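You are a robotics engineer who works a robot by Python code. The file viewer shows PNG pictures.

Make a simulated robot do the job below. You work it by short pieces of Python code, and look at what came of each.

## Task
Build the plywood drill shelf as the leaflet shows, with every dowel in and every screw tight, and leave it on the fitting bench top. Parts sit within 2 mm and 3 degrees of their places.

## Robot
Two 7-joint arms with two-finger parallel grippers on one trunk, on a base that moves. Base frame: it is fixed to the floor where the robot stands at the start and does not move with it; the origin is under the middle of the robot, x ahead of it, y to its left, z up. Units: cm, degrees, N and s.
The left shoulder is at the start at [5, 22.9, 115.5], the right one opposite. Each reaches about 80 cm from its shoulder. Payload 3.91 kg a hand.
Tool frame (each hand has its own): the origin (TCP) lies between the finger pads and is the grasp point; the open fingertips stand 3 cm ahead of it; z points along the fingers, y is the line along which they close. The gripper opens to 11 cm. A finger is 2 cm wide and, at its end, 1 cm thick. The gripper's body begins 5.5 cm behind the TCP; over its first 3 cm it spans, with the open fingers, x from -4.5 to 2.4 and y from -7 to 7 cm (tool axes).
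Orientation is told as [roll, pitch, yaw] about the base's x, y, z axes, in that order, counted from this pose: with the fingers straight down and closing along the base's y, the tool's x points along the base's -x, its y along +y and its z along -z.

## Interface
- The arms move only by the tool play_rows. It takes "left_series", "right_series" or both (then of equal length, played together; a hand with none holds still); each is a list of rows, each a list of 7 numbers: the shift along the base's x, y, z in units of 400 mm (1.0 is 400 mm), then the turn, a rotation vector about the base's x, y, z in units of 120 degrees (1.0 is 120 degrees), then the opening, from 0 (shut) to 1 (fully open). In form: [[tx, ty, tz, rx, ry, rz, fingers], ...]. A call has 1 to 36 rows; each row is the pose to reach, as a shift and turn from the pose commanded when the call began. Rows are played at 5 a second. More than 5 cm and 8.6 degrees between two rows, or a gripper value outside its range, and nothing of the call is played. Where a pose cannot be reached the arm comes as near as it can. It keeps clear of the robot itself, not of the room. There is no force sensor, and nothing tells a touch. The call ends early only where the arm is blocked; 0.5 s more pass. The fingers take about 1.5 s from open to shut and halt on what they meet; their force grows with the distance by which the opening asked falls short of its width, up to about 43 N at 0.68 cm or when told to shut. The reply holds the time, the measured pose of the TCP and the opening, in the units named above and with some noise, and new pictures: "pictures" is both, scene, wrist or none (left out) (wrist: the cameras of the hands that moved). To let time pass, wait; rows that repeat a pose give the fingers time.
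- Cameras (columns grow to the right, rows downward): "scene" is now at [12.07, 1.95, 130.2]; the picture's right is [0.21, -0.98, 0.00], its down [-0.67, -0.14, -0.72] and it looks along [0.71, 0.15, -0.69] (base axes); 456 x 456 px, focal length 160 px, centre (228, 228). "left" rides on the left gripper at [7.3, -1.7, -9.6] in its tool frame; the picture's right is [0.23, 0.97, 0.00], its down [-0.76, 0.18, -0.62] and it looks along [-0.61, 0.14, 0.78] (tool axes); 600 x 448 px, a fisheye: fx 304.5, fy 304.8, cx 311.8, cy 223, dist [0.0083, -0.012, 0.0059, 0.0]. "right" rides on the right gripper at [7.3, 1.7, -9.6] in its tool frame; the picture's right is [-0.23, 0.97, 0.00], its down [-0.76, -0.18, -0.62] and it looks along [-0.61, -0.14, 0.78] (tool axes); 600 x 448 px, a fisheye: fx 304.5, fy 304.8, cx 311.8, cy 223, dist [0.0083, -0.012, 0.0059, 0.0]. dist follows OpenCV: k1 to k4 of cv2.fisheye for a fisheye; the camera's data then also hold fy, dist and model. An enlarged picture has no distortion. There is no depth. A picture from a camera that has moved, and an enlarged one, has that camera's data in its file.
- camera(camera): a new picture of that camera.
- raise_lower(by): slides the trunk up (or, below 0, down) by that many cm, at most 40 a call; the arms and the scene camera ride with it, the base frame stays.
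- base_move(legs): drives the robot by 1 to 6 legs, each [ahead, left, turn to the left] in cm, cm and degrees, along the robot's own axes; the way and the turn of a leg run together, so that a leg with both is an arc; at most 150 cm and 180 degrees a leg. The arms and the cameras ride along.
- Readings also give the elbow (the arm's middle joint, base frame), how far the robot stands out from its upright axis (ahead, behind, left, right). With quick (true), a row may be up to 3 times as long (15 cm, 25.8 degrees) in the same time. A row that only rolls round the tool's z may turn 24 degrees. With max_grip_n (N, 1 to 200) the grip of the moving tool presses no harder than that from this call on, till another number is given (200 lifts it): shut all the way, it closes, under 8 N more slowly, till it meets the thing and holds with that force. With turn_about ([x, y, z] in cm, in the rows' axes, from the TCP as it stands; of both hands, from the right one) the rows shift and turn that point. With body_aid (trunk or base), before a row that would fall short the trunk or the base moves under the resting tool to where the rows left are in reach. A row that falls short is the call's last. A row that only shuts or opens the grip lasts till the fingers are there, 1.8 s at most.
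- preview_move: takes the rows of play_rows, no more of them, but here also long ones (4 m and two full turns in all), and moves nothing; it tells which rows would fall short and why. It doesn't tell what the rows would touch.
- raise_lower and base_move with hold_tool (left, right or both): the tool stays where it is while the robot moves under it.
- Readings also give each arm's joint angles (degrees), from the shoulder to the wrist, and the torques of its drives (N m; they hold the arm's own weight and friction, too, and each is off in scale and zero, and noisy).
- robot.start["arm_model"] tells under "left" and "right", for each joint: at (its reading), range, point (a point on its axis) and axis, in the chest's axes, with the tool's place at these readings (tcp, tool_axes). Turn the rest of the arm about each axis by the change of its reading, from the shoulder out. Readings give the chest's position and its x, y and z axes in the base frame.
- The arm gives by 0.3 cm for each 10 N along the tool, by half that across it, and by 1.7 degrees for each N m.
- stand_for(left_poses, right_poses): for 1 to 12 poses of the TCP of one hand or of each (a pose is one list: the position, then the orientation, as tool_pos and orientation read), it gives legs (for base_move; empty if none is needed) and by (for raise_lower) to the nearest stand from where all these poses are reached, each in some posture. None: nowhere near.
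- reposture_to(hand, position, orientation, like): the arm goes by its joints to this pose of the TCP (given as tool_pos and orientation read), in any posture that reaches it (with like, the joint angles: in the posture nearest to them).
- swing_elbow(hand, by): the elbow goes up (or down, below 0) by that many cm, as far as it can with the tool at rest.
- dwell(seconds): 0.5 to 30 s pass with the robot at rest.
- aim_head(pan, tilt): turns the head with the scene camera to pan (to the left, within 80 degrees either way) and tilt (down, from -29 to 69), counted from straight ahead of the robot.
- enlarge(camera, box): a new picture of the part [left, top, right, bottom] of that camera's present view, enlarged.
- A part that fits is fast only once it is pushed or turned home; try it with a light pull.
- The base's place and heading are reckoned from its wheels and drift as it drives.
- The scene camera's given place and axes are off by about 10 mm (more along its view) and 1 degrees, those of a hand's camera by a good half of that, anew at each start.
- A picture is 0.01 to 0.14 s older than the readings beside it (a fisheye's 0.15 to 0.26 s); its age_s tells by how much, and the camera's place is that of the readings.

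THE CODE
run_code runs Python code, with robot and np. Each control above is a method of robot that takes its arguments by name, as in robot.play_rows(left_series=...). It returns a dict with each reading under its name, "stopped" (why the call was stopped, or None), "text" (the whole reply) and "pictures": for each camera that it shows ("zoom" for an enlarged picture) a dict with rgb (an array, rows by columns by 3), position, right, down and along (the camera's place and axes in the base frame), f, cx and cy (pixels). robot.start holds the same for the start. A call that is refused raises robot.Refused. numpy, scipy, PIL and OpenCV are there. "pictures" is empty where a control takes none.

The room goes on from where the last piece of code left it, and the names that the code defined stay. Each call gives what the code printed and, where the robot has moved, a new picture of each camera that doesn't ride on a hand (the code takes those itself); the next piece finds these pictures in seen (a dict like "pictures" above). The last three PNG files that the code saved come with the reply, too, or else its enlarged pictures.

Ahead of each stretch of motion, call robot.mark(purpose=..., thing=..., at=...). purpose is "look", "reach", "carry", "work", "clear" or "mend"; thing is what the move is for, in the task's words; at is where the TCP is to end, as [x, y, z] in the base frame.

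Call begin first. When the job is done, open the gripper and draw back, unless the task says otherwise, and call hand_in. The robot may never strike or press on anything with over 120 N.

Request:
begin()

```text
The code runs in /workdir/runs/start0.
time: 0.0
left_tool_pos: [41.01, 41.93, 109.92]
left_orientation: [0.0, 0.0, 0.0]
left_width: 11.01
left_joint angles: [-18.1, 120.4, 20.2, 98.5, 118.4, -85.4, 17.5]
left_joint torques: [7.71, 9.29, 5.74, -2.82, 0.0, -0.07, -0.09]
left_elbow: [12.17, 49.04, 130.3]
right_tool_pos: [35.26, -2.16, 111.83]
right_orientation: [0.1, 0.0, -0.1]
right_width: 10.98
right_joint angles: [102.6, 18.8, -74.2, 106.5, -72.4, 105.1, -88.2]
right_joint torques: [10.02, 0.51, 7.93, -0.33, 0.03, 0.04, 0.05]
right_elbow: [34.25, -31.1, 122.81]
trunk travel left (down, up): [-37.5, 12.8]
robot x, y, heading: [0.09, -0.05, -0.1]
stands out: [45.5, 29.5, 56.2, 37.0]
chest position: [0.03, -0.01, 115.53]
chest axes: [[1.0, 0.0, 0.0], [0.0, 1.0, 0.0], [0.0, 0.0, 1.0]]
head pan, tilt: [12.0, 43.5]
at 0 s; pictures: scene
```

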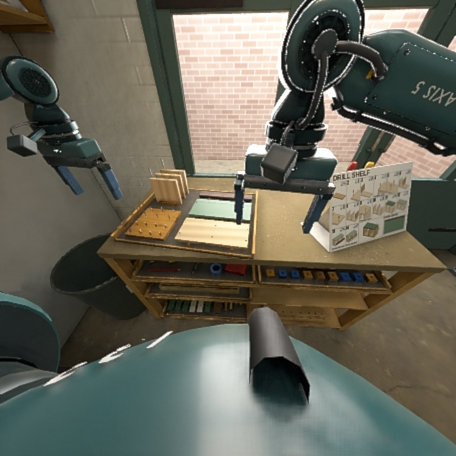

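```python
from PIL import Image
import os, json
print(os.getcwd())
print({k:(type(v)) for k,v in robot.start.items()})
print(robot.start['arm_model'])
def save(p,name):
    Image.fromarray(p['rgb']).save(name)
r=robot.enlarge(camera='scene',box=[320,155,420,255]); save(r['pictures']['zoom'],'z1.png'); print(r['text'])
print(r['pictures']['zoom']['rgb'].shape)
r=robot.enlarge(camera='scene',box=[105,140,265,300]); save(r['pictures']['zoom'],'z2.png')
```

```text
/workdir/runs/start0
{'stopped': <class 'NoneType'>, 'text': <class 'str'>, 'time': <class 'float'>, 'left_tool_pos': <class 'list'>, 'left_orientation': <class 'list'>, 'left_width': <class 'float'>, 'left_joint angles': <class 'list'>, 'left_joint torques': <class 'list'>, 'left_elbow': <class 'list'>, 'right_tool_pos': <class 'list'>, 'right_orientation': <class 'list'>, 'right_width': <class 'float'>, 'right_joint angles': <class 'list'>, 'right_joint torques': <class 'list'>, 'right_elbow': <class 'list'>, 'trunk travel left (down, up)': <class 'list'>, 'robot x, y, heading': <class 'list'>, 'stands out': <class 'list'>, 'chest position': <class 'list'>, 'chest axes': <class 'list'>, 'head pan, tilt': <class 'list'>, 'pictures': <class 'dict'>, 'arm_model': <class 'dict'>}
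{'left': {'at': [-18.15, 120.41, 20.22, 98.49, 118.42, -85.41, 17.54], 'range': [[-66.0, 170.0], [-23.0, 147.0], [-147.0, 147.0], [2.0, 144.0], [-164.0, 164.0], [-115.0, 115.0], [-172.0, 172.0]], 'point': [[5.0, 16.46, 0.0], [5.0, 22.9, 0.0], [6.47, 30.92, 4.47], [11.86, 49.28, 14.89], [21.58, 48.05, 15.08], [40.97, 41.93, 13.45], [40.97, 41.93, 7.95]], 'axis': [[0.0, -1.0, 0.0], [0.9503, 0.0, -0.3114], [-0.1577, -0.8624, -0.481], [0.0765, 0.475, -0.8766], [-0.9505, 0.3004, 0.0799], [-0.3014, -0.9535, 0.0], [-0.0001, 0.0, 1.0]], 'slides': [False, False, False, False, False, False, False], 'tcp': [40.97, 41.93, -5.55], 'tool_axes': [[-1.0, -0.0001, -0.0001], [-0.0001, 1.0, 0.0], [0.0001, 0.0, -1.0]]}, 'right': {'at': [102.58, 18.79, -74.2, 106.48, -72.39, 105.1, -88.25], 'range': [[-66.0, 170.0], [-23.0, 147.0], [-147.0, 147.0], [2.0, 144.0], [-164.0, 164.0], [-115.0, 115.0], [-172.0, 172.0]], 'point': [[5.0, -16.46, 0.0], [5.0, -22.9, 0.0], [13.59, -25.9, 1.92], [34.13, -31.06, 7.06], [35.76, -21.9, 10.15], [35.17, -2.22, 15.48], [35.17, -2.21, 9.98]], 'axis': [[0.0, -1.0, 0.0], [0.2178, 0.0, -0.976], [0.924, -0.322, 0.2062], [-0.2952, -0.2578, 0.92], [-0.0289, 0.9649, 0.2611], [-0.9996, -0.0299, -0.0002], [0.0002, 0.0007, -1.0]], 'slides': [False, False, False, False, False, False, False], 'tcp': [35.18, -2.2, -3.52], 'tool_axes': [[-1.0, 0.0007, -0.0002], [0.0007, 1.0, 0.0007], [0.0002, 0.0007, -1.0]]}}
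4.56 times; it has an f, cx and cy of its own
(456, 456, 3)
at 0 s; pictures: z1.png, z2.png
```

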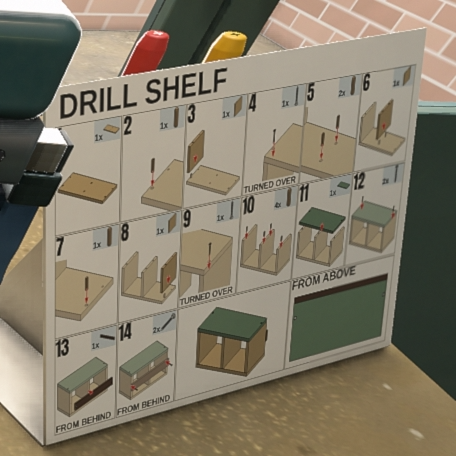

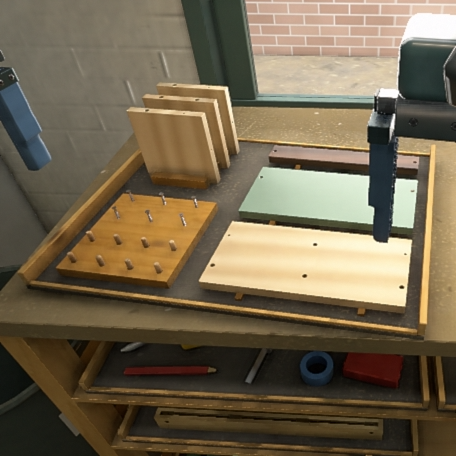

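```python
def zoom(cam,box,name,up=None):
    r=robot.enlarge(camera=cam,box=box); p=r['pictures']['zoom']
    im=Image.fromarray(p['rgb'])
    if up: im=im.resize((int(im.width*up),int(im.height*up)),Image.LANCZOS)
    im.save(name); return p
p=zoom('scene',[328,168,374,214],'z1.png',2)
p=zoom('scene',[368,160,414,206],'z2.png',2)
p=zoom('scene',[328,206,374,252],'z3.png',2)
print({k:v for k,v in p.items() if k!='rgb'})
```

```text
{'position': array([ 12.07,   1.95, 130.2 ]), 'right': array([ 0.2082, -0.9781,  0.    ]), 'down': array([-0.6738, -0.1434, -0.7248]), 'along': array([ 0.7089,  0.1509, -0.6889]), 'f': 1581.3, 'cx': -991.3, 'cy': 218.1, 'age_s': 0.08}
at 0 s; pictures: z1.png, z2.png, z3.png
```

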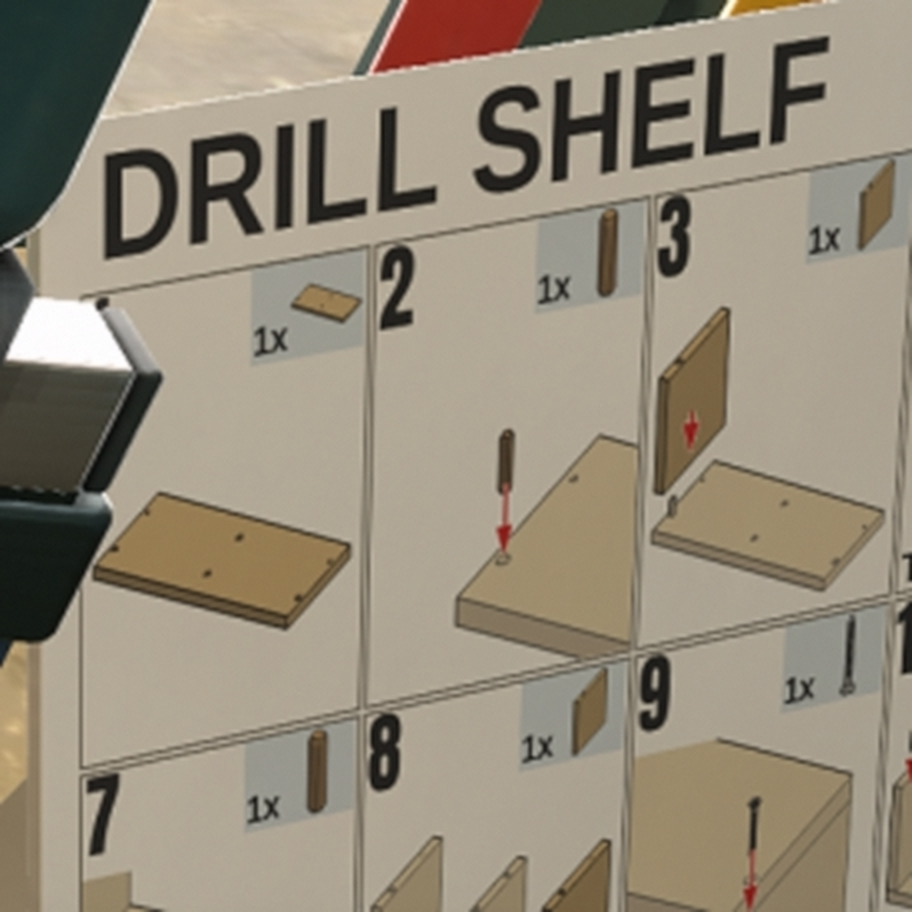

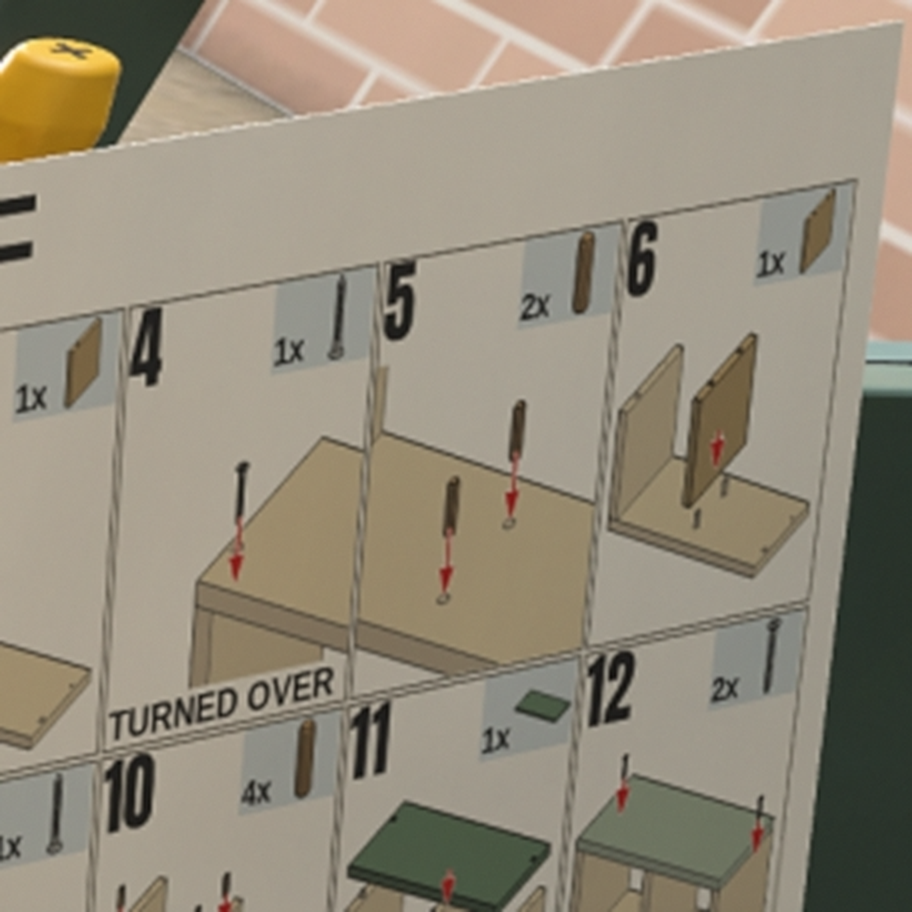

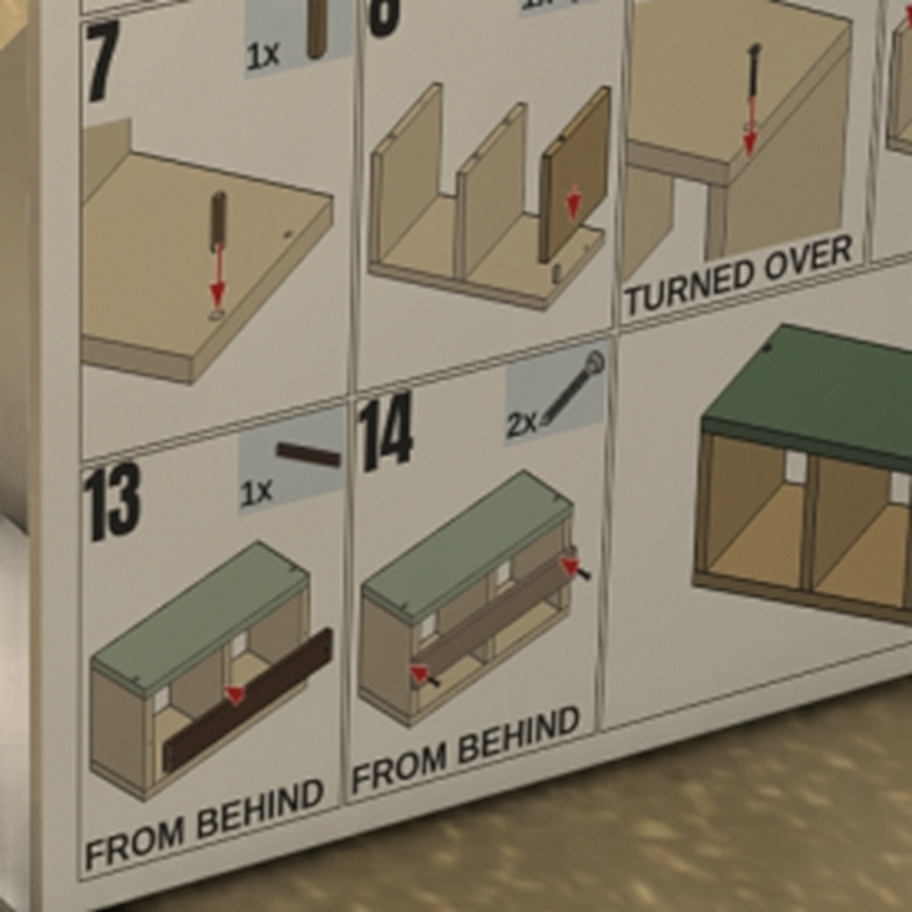

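```python
p=zoom('scene',[364,190,414,240],'z1.png',2)
p=zoom('scene',[120,188,190,258],'z2.png',2)
p=zoom('scene',[140,160,200,220],'z3.png',2)
```

```text
at 0 s; pictures: z1.png, z2.png, z3.png
```

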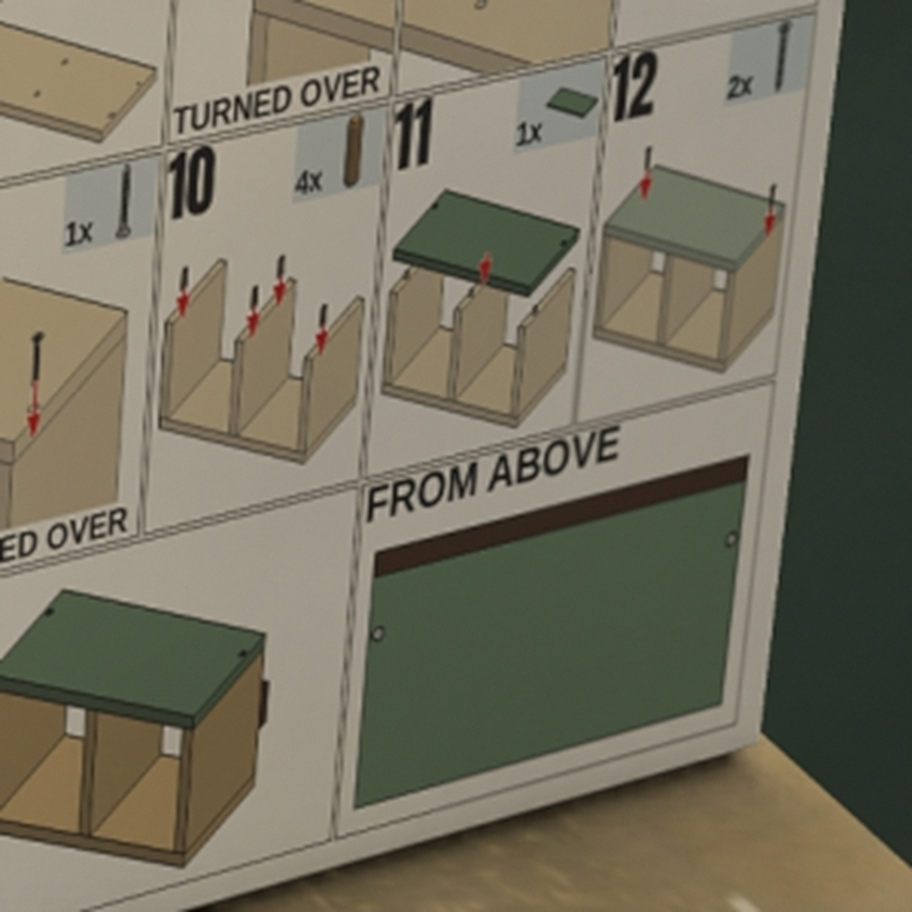

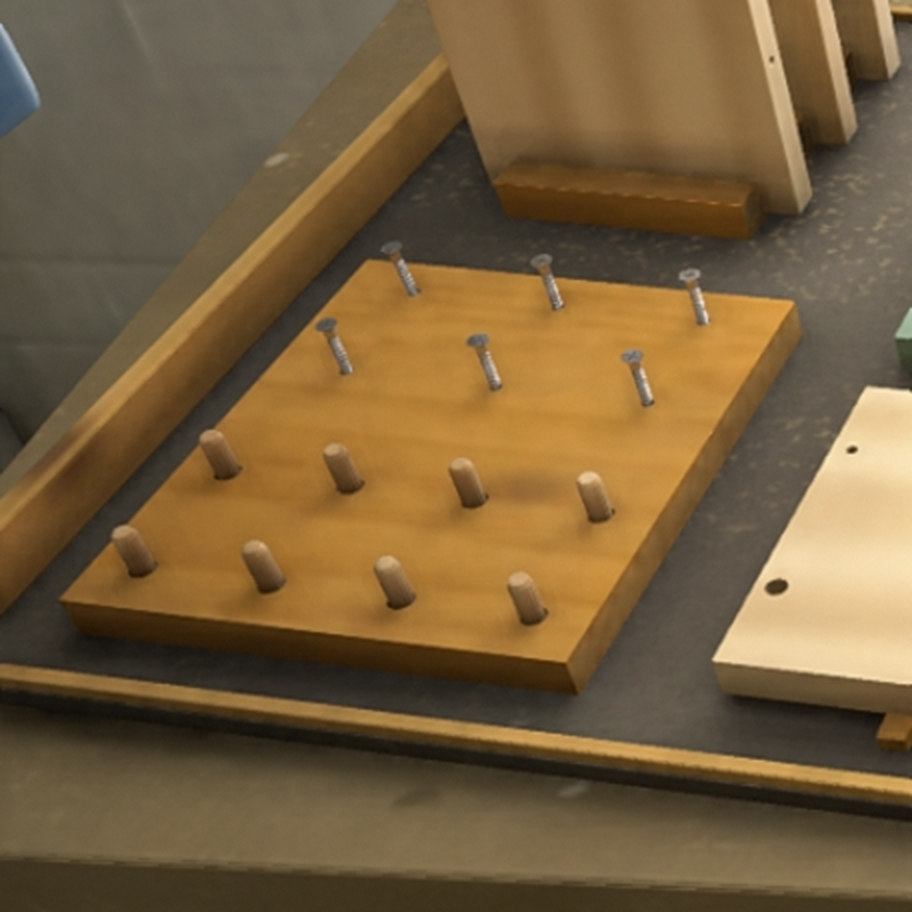

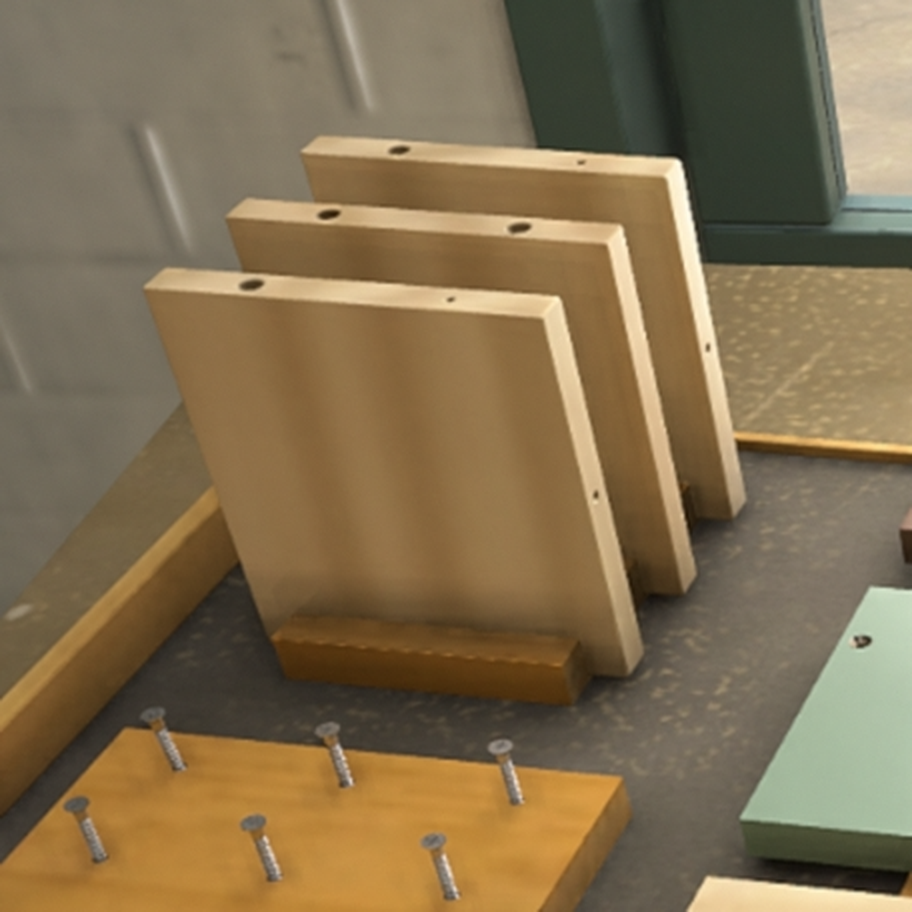

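```python
p=zoom('scene',[170,180,260,270],'z1.png',2)
r=robot.camera(camera='right'); pr0=r['pictures']['right']; save(pr0,'z2.png'); print({k:v for k,v in pr0.items() if k!='rgb'})
r=robot.camera(camera='left'); pl0=r['pictures']['left']; save(pl0,'z3.png'); print({k:v for k,v in pl0.items() if k!='rgb'})
print(r['text'])
```

```text
{'position': array([ 27.96,  -0.46, 121.57]), 'right': array([ 2.289e-01,  9.735e-01, -1.000e-04]), 'down': array([ 0.7613, -0.1789,  0.6233]), 'along': array([ 0.6068, -0.1428, -0.7819]), 'f': 304.5, 'cx': 311.8, 'cy': 223.0, 'fy': 304.8, 'dist': array([ 0.0083, -0.012 ,  0.0059,  0.    ]), 'model': 'fisheye', 'age_s': 0.192}
{'position': array([ 33.65,  40.37, 119.49]), 'right': array([-2.269e-01,  9.739e-01,  6.000e-04]), 'down': array([0.7618, 0.1772, 0.6231]), 'along': array([ 0.6067,  0.1418, -0.7822]), 'f': 304.5, 'cx': 311.8, 'cy': 223.0, 'fy': 304.8, 'dist': array([ 0.0083, -0.012 ,  0.0059,  0.    ]), 'model': 'fisheye', 'age_s': 0.216}
taken
at 0 s; pictures: z1.png, z2.png, z3.png
```

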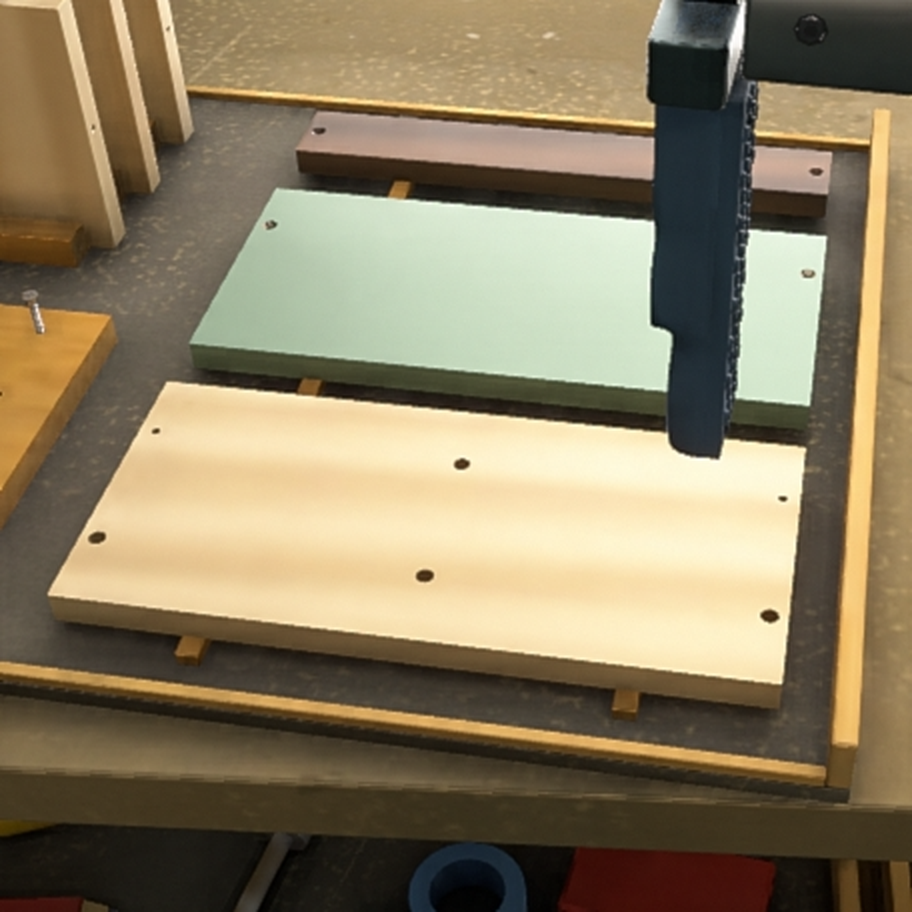

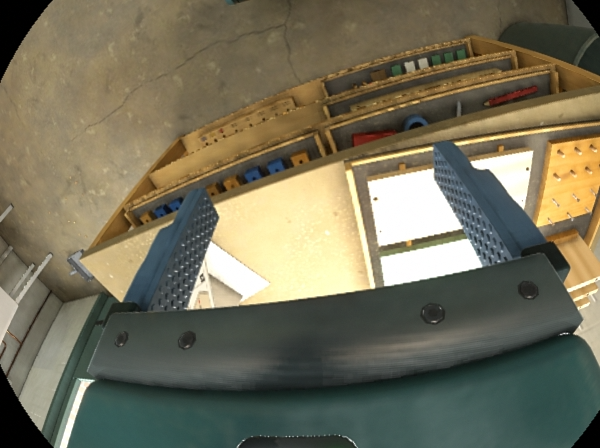

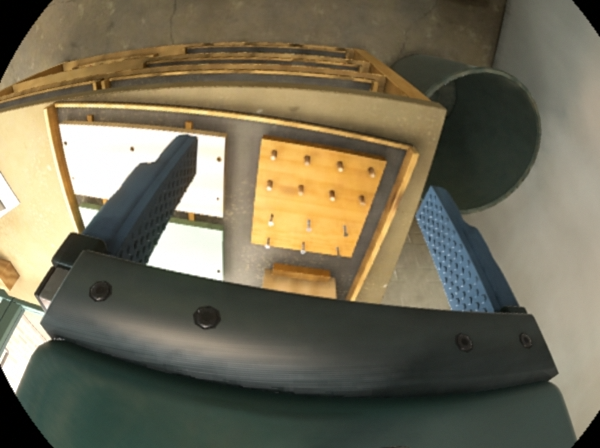

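```python
import cv2, pickle
from scipy.spatial.transform import Rotation as Rot
np.set_printoptions(precision=3,suppress=True,linewidth=160)
PICS={}
def ray(p,u,v):
    if p.get('model')=='fisheye':
        K=np.array([[p['f'],0,p['cx']],[0,p['fy'],p['cy']],[0,0,1]])
        x,y=cv2.fisheye.undistortPoints(np.array([[[u,v]]],float),K,np.array(p['dist'],float))[0,0]
    else:
        x=(u-p['cx'])/p['f']; y=(v-p['cy'])/p.get('fy',p['f'])
    d=np.array(p['right'])*x+np.array(p['down'])*y+np.array(p['along'])
    return np.array(p['position'],float),d/np.linalg.norm(d)
def proj(p,X):
    X=np.atleast_2d(np.array(X,float))-np.array(p['position'])
    c=np.stack([X@p['right'],X@p['down'],X@p['along']],1)
    if p.get('model')=='fisheye':
        r=np.hypot(c[:,0],c[:,1]); th=np.arctan2(r,c[:,2]); k=p['dist']
        td=th*(1+k[0]*th**2+k[1]*th**4+k[2]*th**6+k[3]*th**8)
        s=td/np.maximum(r,1e-9)
        return np.stack([p['f']*c[:,0]*s+p['cx'],p['fy']*c[:,1]*s+p['cy']],1)
    return np.stack([p['f']*c[:,0]/c[:,2]+p['cx'],p.get('fy',p['f'])*c[:,1]/c[:,2]+p['cy']],1)
def onz(p,u,v,z):
    o,d=ray(p,u,v); return o+d*(z-o[2])/d[2]
def tri(*obs):
    A=np.zeros((3,3));b=np.zeros(3);rs=[]
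    for p,u,v in obs:
        o,d=ray(p,u,v); M=np.eye(3)-np.outer(d,d); A+=M;b+=M@o; rs.append((o,M))
    X=np.linalg.solve(A,b)
    return X,[round(float(np.linalg.norm(M@(X-o))),3) for o,M in rs]
def meta(p): return {k:v for k,v in p.items() if k!='rgb'}
def Z(cam,box,key,fn=None,up=None):
    r=robot.enlarge(camera=cam,box=[int(b) for b in box]); p=r['pictures']['zoom']; p['cam']=cam
    p['rd']={k:v for k,v in r.items() if k not in('pictures','text')}
    PICS[key]=p
    if fn:
        im=Image.fromarray(p['rgb'])
        if up: im=im.resize((int(im.width*up),int(im.height*up)),Image.BICUBIC)
        im.save(fn)
    return p
p=Z('left',[240,120,400,280],'L0a','z1.png',2); print(meta(p),p['rgb'].shape)
p=Z('left',[50,100,240,290],'L0b','z2.png',2); print(meta(p),p['rgb'].shape)
p=Z('right',[350,120,550,320],'R0a','z3.png',2); print(meta(p),p['rgb'].shape)
```

```text
{'position': array([ 33.65,  40.37, 119.49]), 'right': array([-0.227,  0.974,  0.001]), 'down': array([0.762, 0.177, 0.623]), 'along': array([ 0.607,  0.142, -0.782]), 'f': 1071.8, 'cx': 267.5, 'cy': 389.1, 'age_s': 0.216, 'cam': 'left', 'rd': {'stopped': None, '3.52 times; it has an f, cx and cy of its own': ''}} (600, 600, 3)
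{'position': array([ 33.65,  40.37, 119.49]), 'right': array([-0.227,  0.974,  0.001]), 'down': array([0.762, 0.177, 0.623]), 'along': array([ 0.607,  0.142, -0.782]), 'f': 588.8, 'cx': 741.6, 'cy': 384.8, 'age_s': 0.216, 'cam': 'left', 'rd': {'stopped': None, '1.93 times; it has an f, cx and cy of its own': ''}} (600, 600, 3)
{'position': array([ 27.96,  -0.46, 121.57]), 'right': array([ 0.229,  0.974, -0.   ]), 'down': array([ 0.761, -0.179,  0.623]), 'along': array([ 0.607, -0.143, -0.782]), 'f': 652.2, 'cx': -82.4, 'cy': 309.3, 'age_s': 0.192, 'cam': 'right', 'rd': {'stopped': None, '2.14 times; it has an f, cx and cy of its own': ''}} (600, 600, 3)
at 0 s; pictures: z1.png, z2.png, z3.png
```

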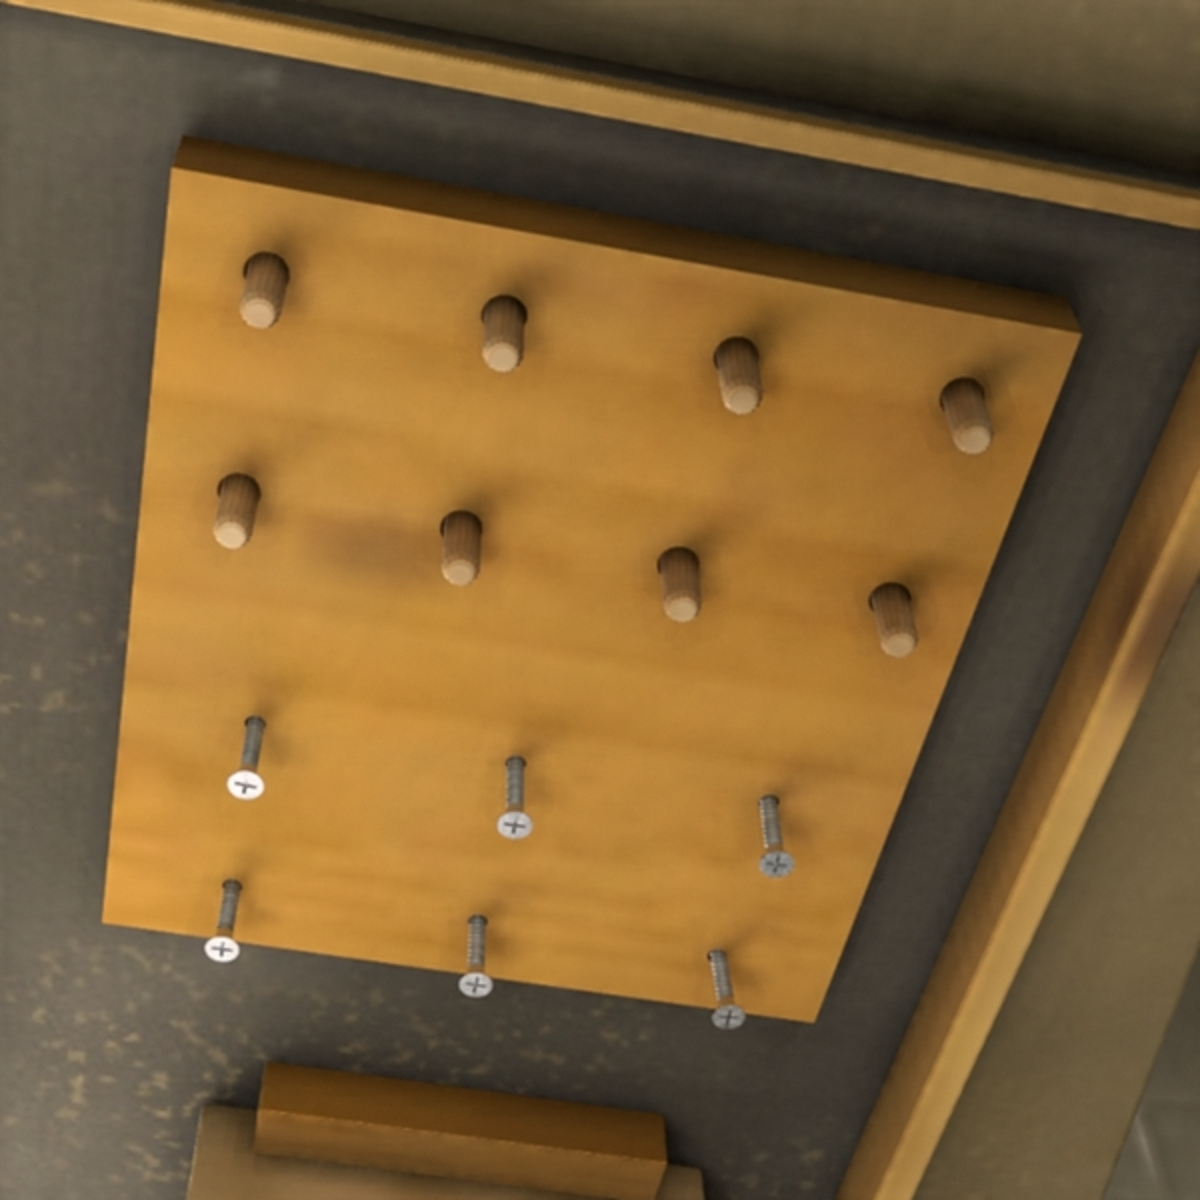

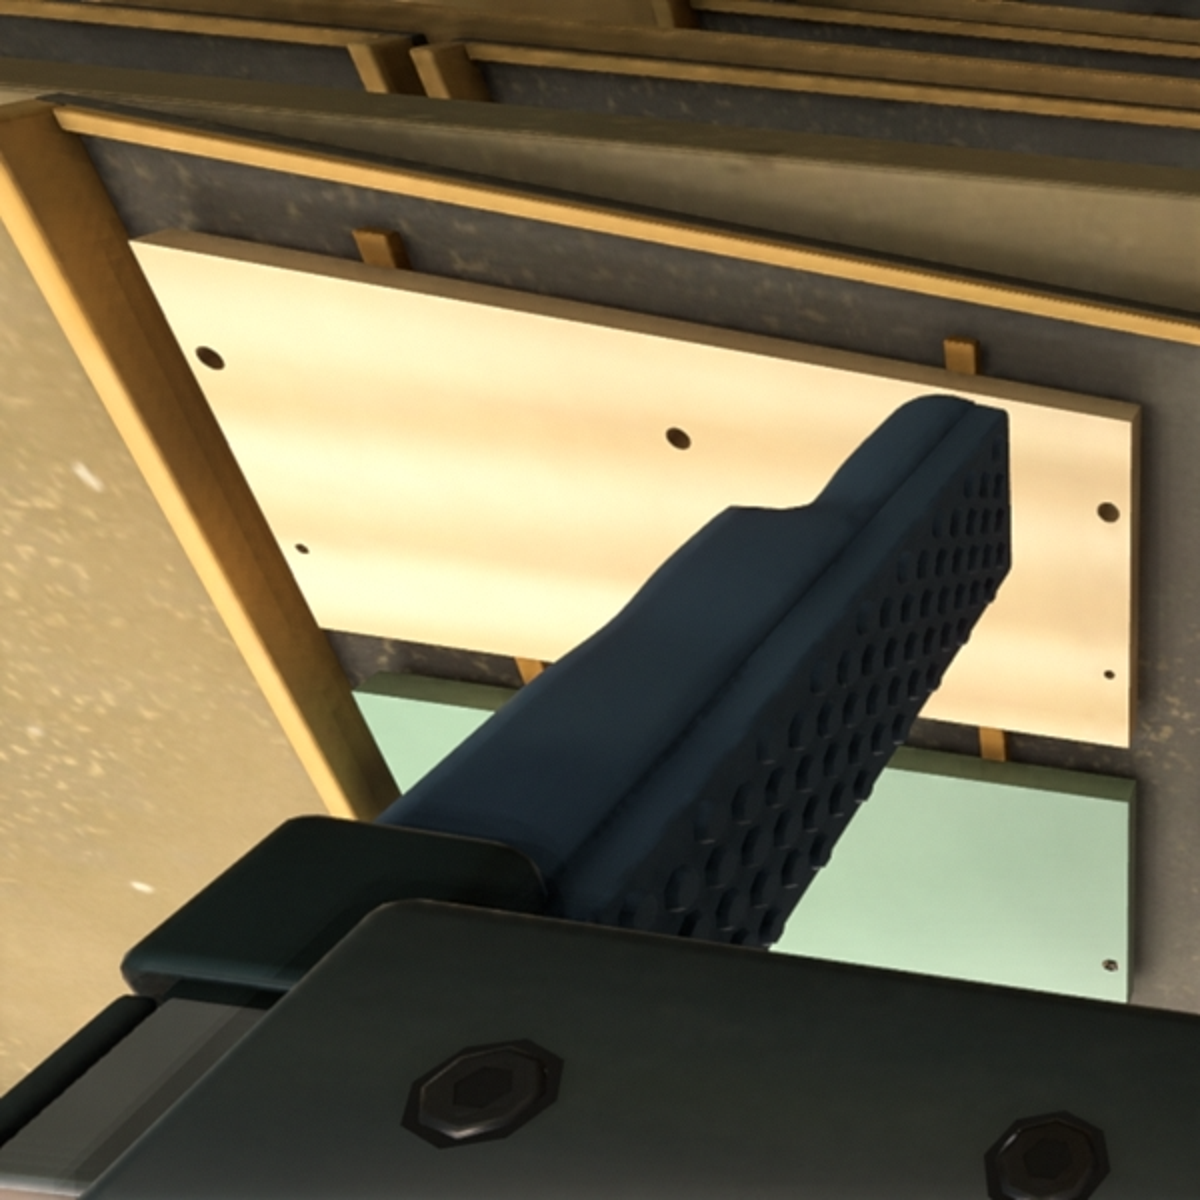

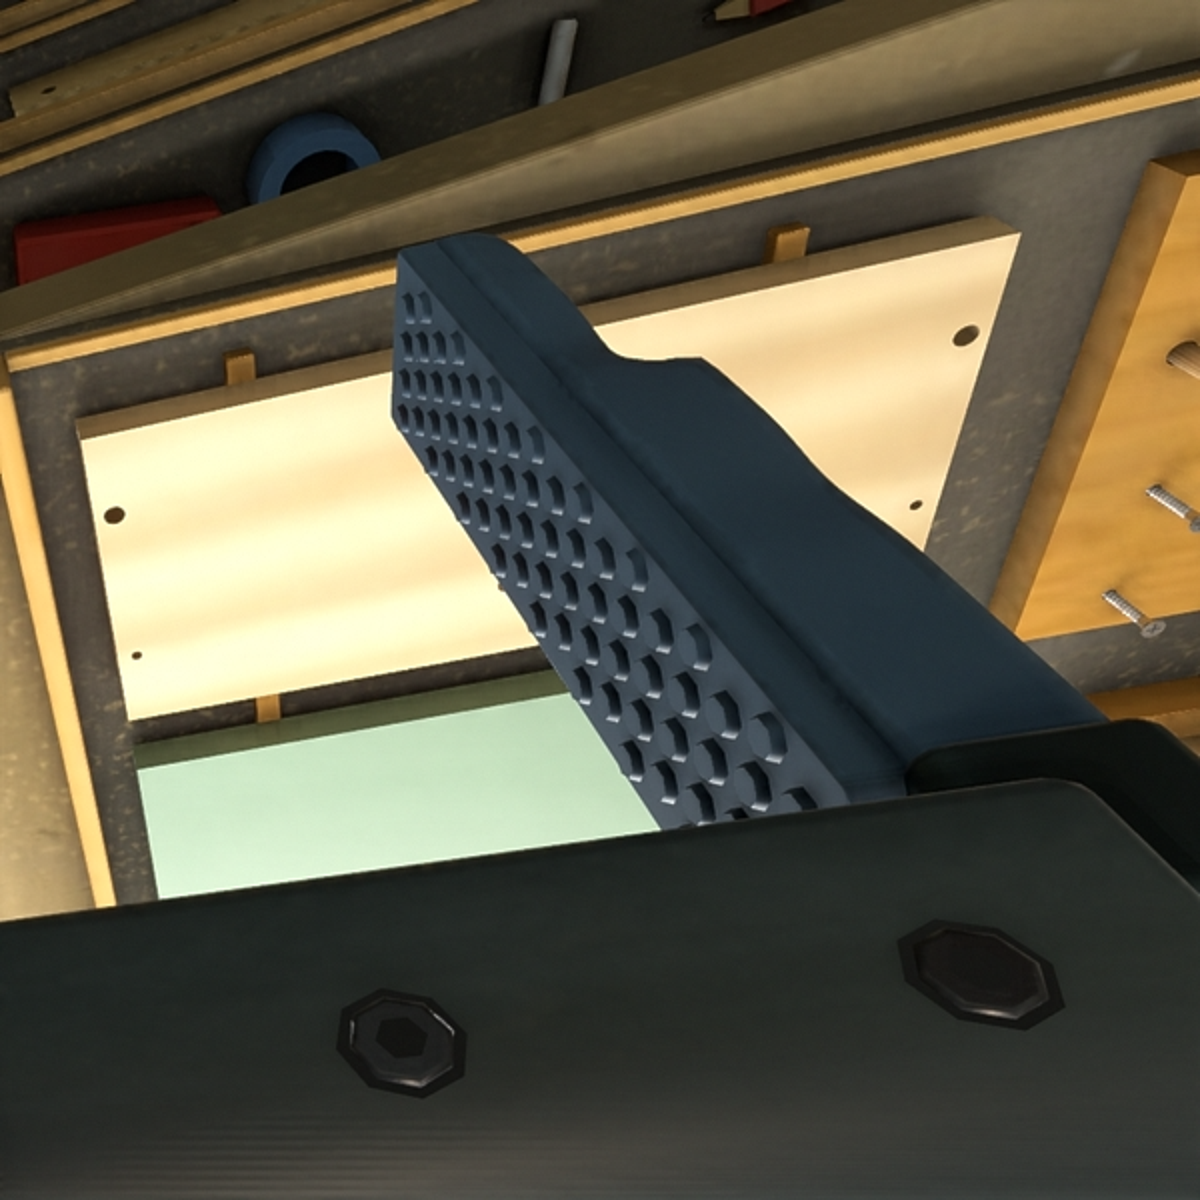

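```python
S0=Z('scene',[170,180,260,270],'S0a'); S1=Z('scene',[120,188,190,258],'S0b'); S2=Z('scene',[140,160,200,220],'S0c')
La,Lb,Ra=PICS['L0a'],PICS['L0b'],PICS['R0a']
def o(p,u,v,s=2): return (p,u/s,v/s)
pts={
'dR':[o(S0,769,616),o(Lb,210,358),o(Ra,114,515)],
'sR':[o(S0,783,498),o(Lb,302,549),o(Ra,137,656)],
'dL':[o(S0,97,538),o(Lb,1108,512),o(Ra,966,335)],
'sL':[o(S0,156,431),o(Lb,1109,675),o(Ra,916,505)],
'dMf':[o(S0,425,576),o(Lb,678,438)],
'cFL':[o(S0,50,597),o(Lb,1133,421),o(Ra,1020,233)],
'cFR':[o(S0,783,684),o(Ra,81,438)],
'cBR':[o(S0,805,447),o(Ra,130,721)],
'cBL':[o(S0,167,382),o(Lb,1129,747)],
'cFLb':[o(S0,56,619),o(Lb,1141,405),o(Ra,987,216)],
'gFL':[o(S0,191,345),o(Lb,1129,801)],
'gBL':[o(S0,275,189),o(Lb,1127,1003)],
'gFR':[o(S0,812,406),o(Ra,138,771)],
'blkFR':[o(S1,568,662),o(La,171,168)],
'blkFRb':[o(S1,577,693),o(La,183,136)],
'blkFL':[o(S1,60,600),o(La,1083,333)],
'blkBL':[o(S1,367,260),o(La,815,1023)],
'blkBR':[o(S1,793,301),o(La,102,923)],
'dw0':[o(S1,520,578),o(La,258,316)],
'dw3':[o(S1,122,531),o(La,973,441)],
'sc0':[o(S1,632,356),o(La,245,785)],
'sc5':[o(S1,391,247),o(La,728,1017)],
}
P={}
for k,v in pts.items():
    X,e=tri(*v); P[k]=X; print(k,X,e)
for a,b in [('dR','dL'),('sR','sL'),('dR','sR'),('dL','sL'),('cFL','cFR'),('cFL','cBL'),('cFR','cBR'),('gFL','gBL')]:
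    print(a,b,np.linalg.norm(P[a]-P[b]))
```

```text
dR [56.015  3.604 81.844] [0.274, 0.283, 0.423]
sR [62.956  3.853 81.836] [0.315, 0.283, 0.46]
dL [55.09  31.889 81.604] [0.513, 0.288, 0.686]
sL [62.093 32.154 81.567] [0.568, 0.267, 0.704]
dMf [55.067 17.911 82.009] [0.004, 0.004]
cFL [51.664 32.535 81.453] [0.444, 0.337, 0.708]
cFR [54.088  2.804 79.997] [0.138, 0.138]
cBR [72.711  3.635 76.039] [0.19, 0.19]
cBL [64.668 33.117 81.991] [0.122, 0.122]
cFLb [51.641 32.512 80.096] [0.488, 0.33, 0.714]
gFL [67.708 33.204 81.801] [0.121, 0.121]
gBL [80.632 33.678 82.087] [0.046, 0.046]
gFR [77.638  3.76  74.618] [0.112, 0.112]
blkFR [50.585 37.468 81.292] [0.113, 0.113]
blkFRb [50.5   37.511 79.911] [0.129, 0.129]
blkFL [49.903 55.364 81.069] [0.213, 0.213]
blkBL [68.856 55.883 81.354] [0.312, 0.312]
blkBR [69.527 38.209 81.506] [0.183, 0.183]
dw0 [52.283 39.53  83.016] [0.132, 0.132]
dw3 [51.677 53.415 82.992] [0.236, 0.236]
sc0 [62.859 40.898 83.605] [0.171, 0.171]
sc5 [67.056 52.906 83.652] [0.255, 0.255]
dR dL 28.301203548185143
sR sL 28.314987956241314
dR sR 6.945593712560736
dL sL 7.007651279184714
cFL cFR 29.864622706563107
cFL cBL 13.028605881062118
cFR cBR 19.057120388634132
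gFL gBL 12.93543540253782
at 0 s; pictures: 016_zoom.png, 017_zoom.png, 018_zoom.png
```

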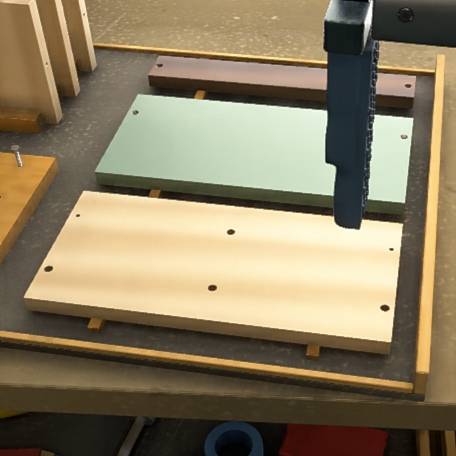

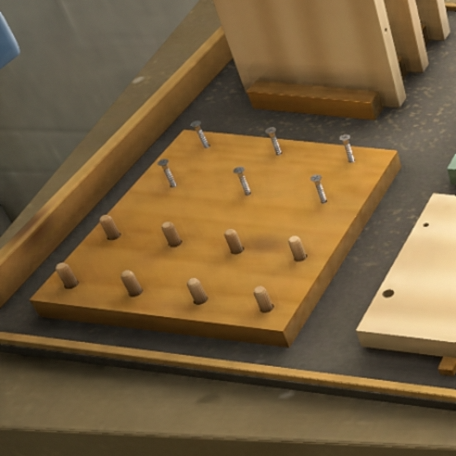

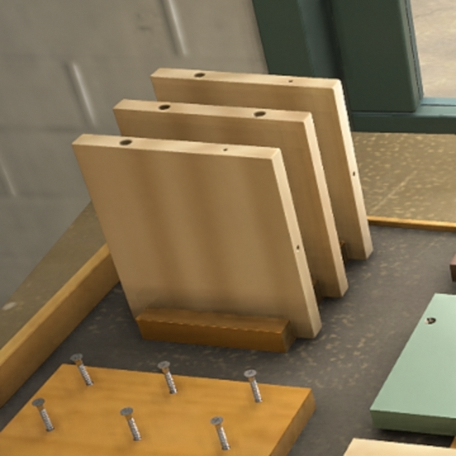

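```python
p=Z('scene',[240,130,456,346],'S0d','z1.png',2)
p=Z('scene',[335,145,395,205],'S0e','z2.png',2)
p=Z('left',[0,150,120,330],'L0c','z3.png',1.5)
S=robot.start['pictures']['scene']
for n,(u,v) in {'bFL':(96,256),'bFR':(445,267),'leafBL':(329,253),'leafBR':(407,231),'trayFR':(254,258),'trayBR':(257,192),'trayFL':(112,240)}.items():
    print(n,onz(S,u,v,79))
```

```text
bFL [38.313 60.619 79.   ]
bFR [ 60.981 -69.866  79.   ]
leafBL [ 58.971 -29.372  79.   ]
leafBR [ 79.839 -67.247  79.   ]
trayFR [50.295 -0.253 79.   ]
trayBR [99.676  2.479 79.   ]
trayFL [46.972 60.59  79.   ]
at 0 s; pictures: z1.png, z2.png, z3.png
```

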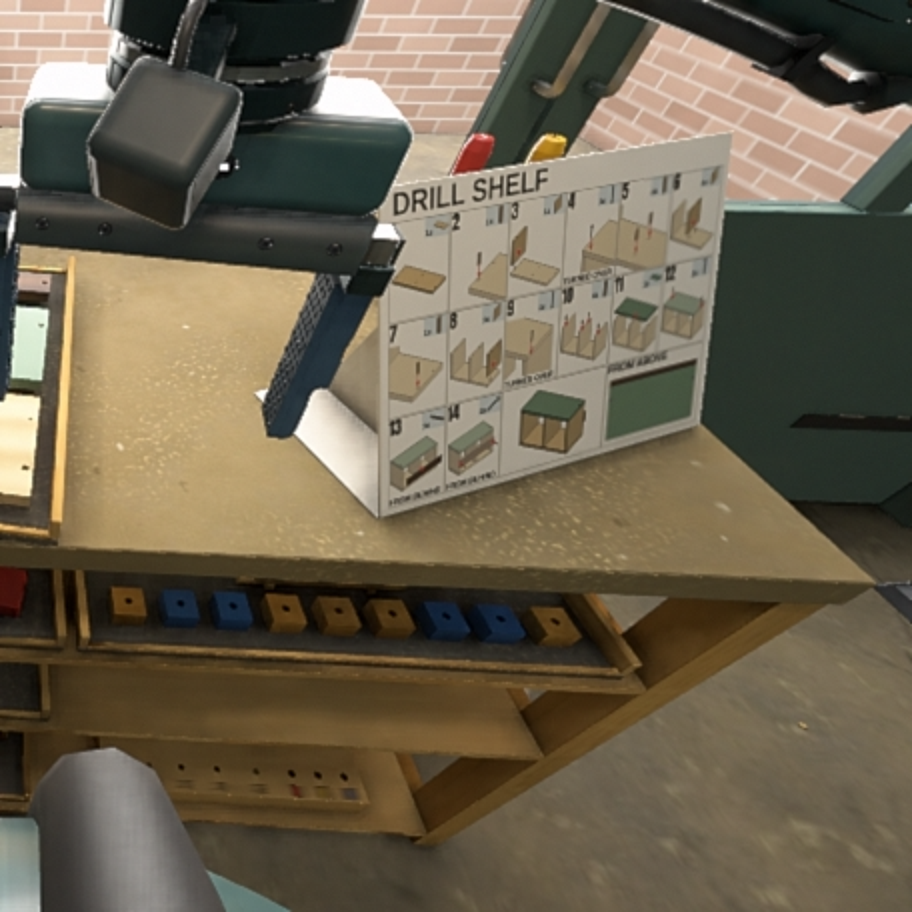

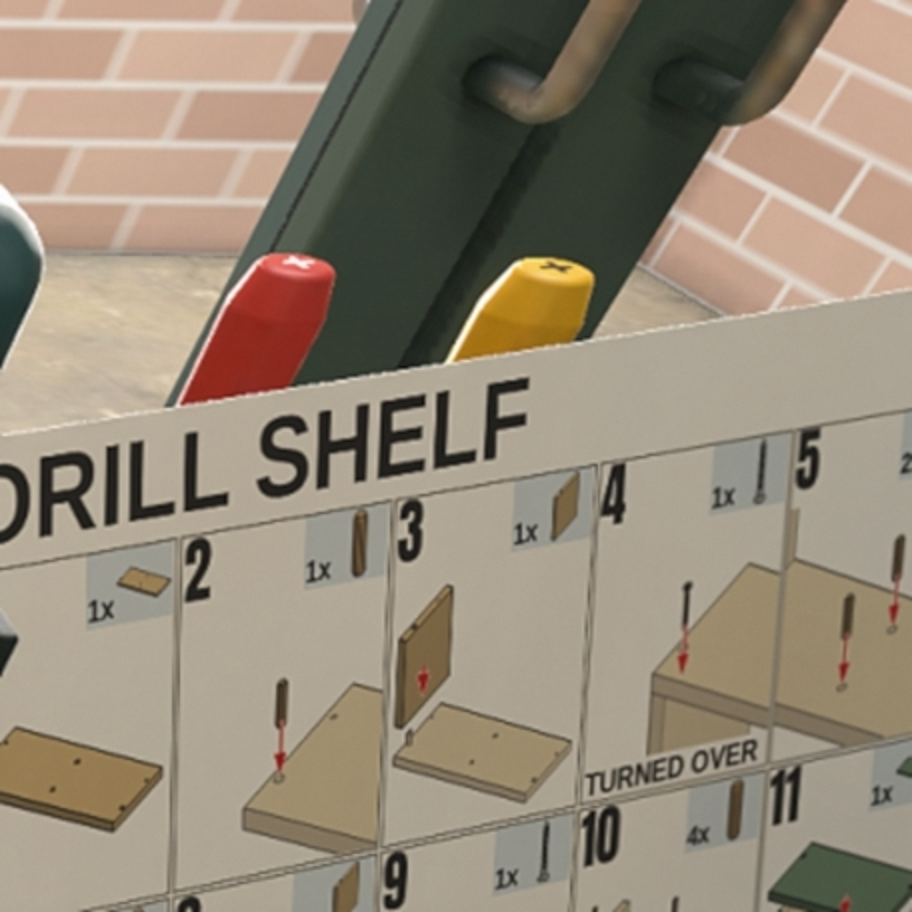

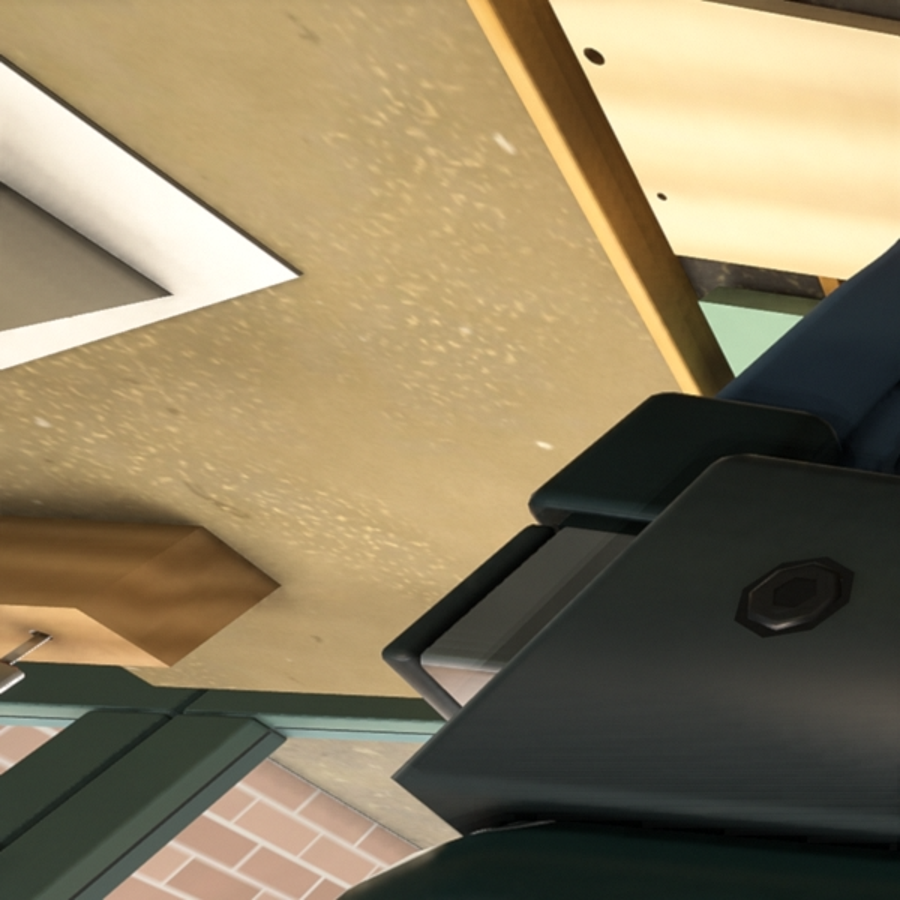

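```python
p=Z('right',[150,0,330,100],'R0b','z1.png',1.5)
p=Z('right',[60,130,380,330],'R0c','z2.png',1.8)
print(p['rgb'].shape)
p=Z('left',[0,230,70,330],'L0d','z3.png',1.5)
print(p['rgb'].shape)
print(ray(pr0,235,2), onz(pr0,235,2,0), onz(pr0,235,2,25))
```

```text
(600, 600, 3)
(600, 600, 3)
(array([ 27.96,  -0.46, 121.57]), array([-0.114, -0.208, -0.972])) [ 13.758 -26.425   0.   ] [ 16.679 -21.085  25.   ]
at 0 s; pictures: z1.png, z2.png, z3.png
```

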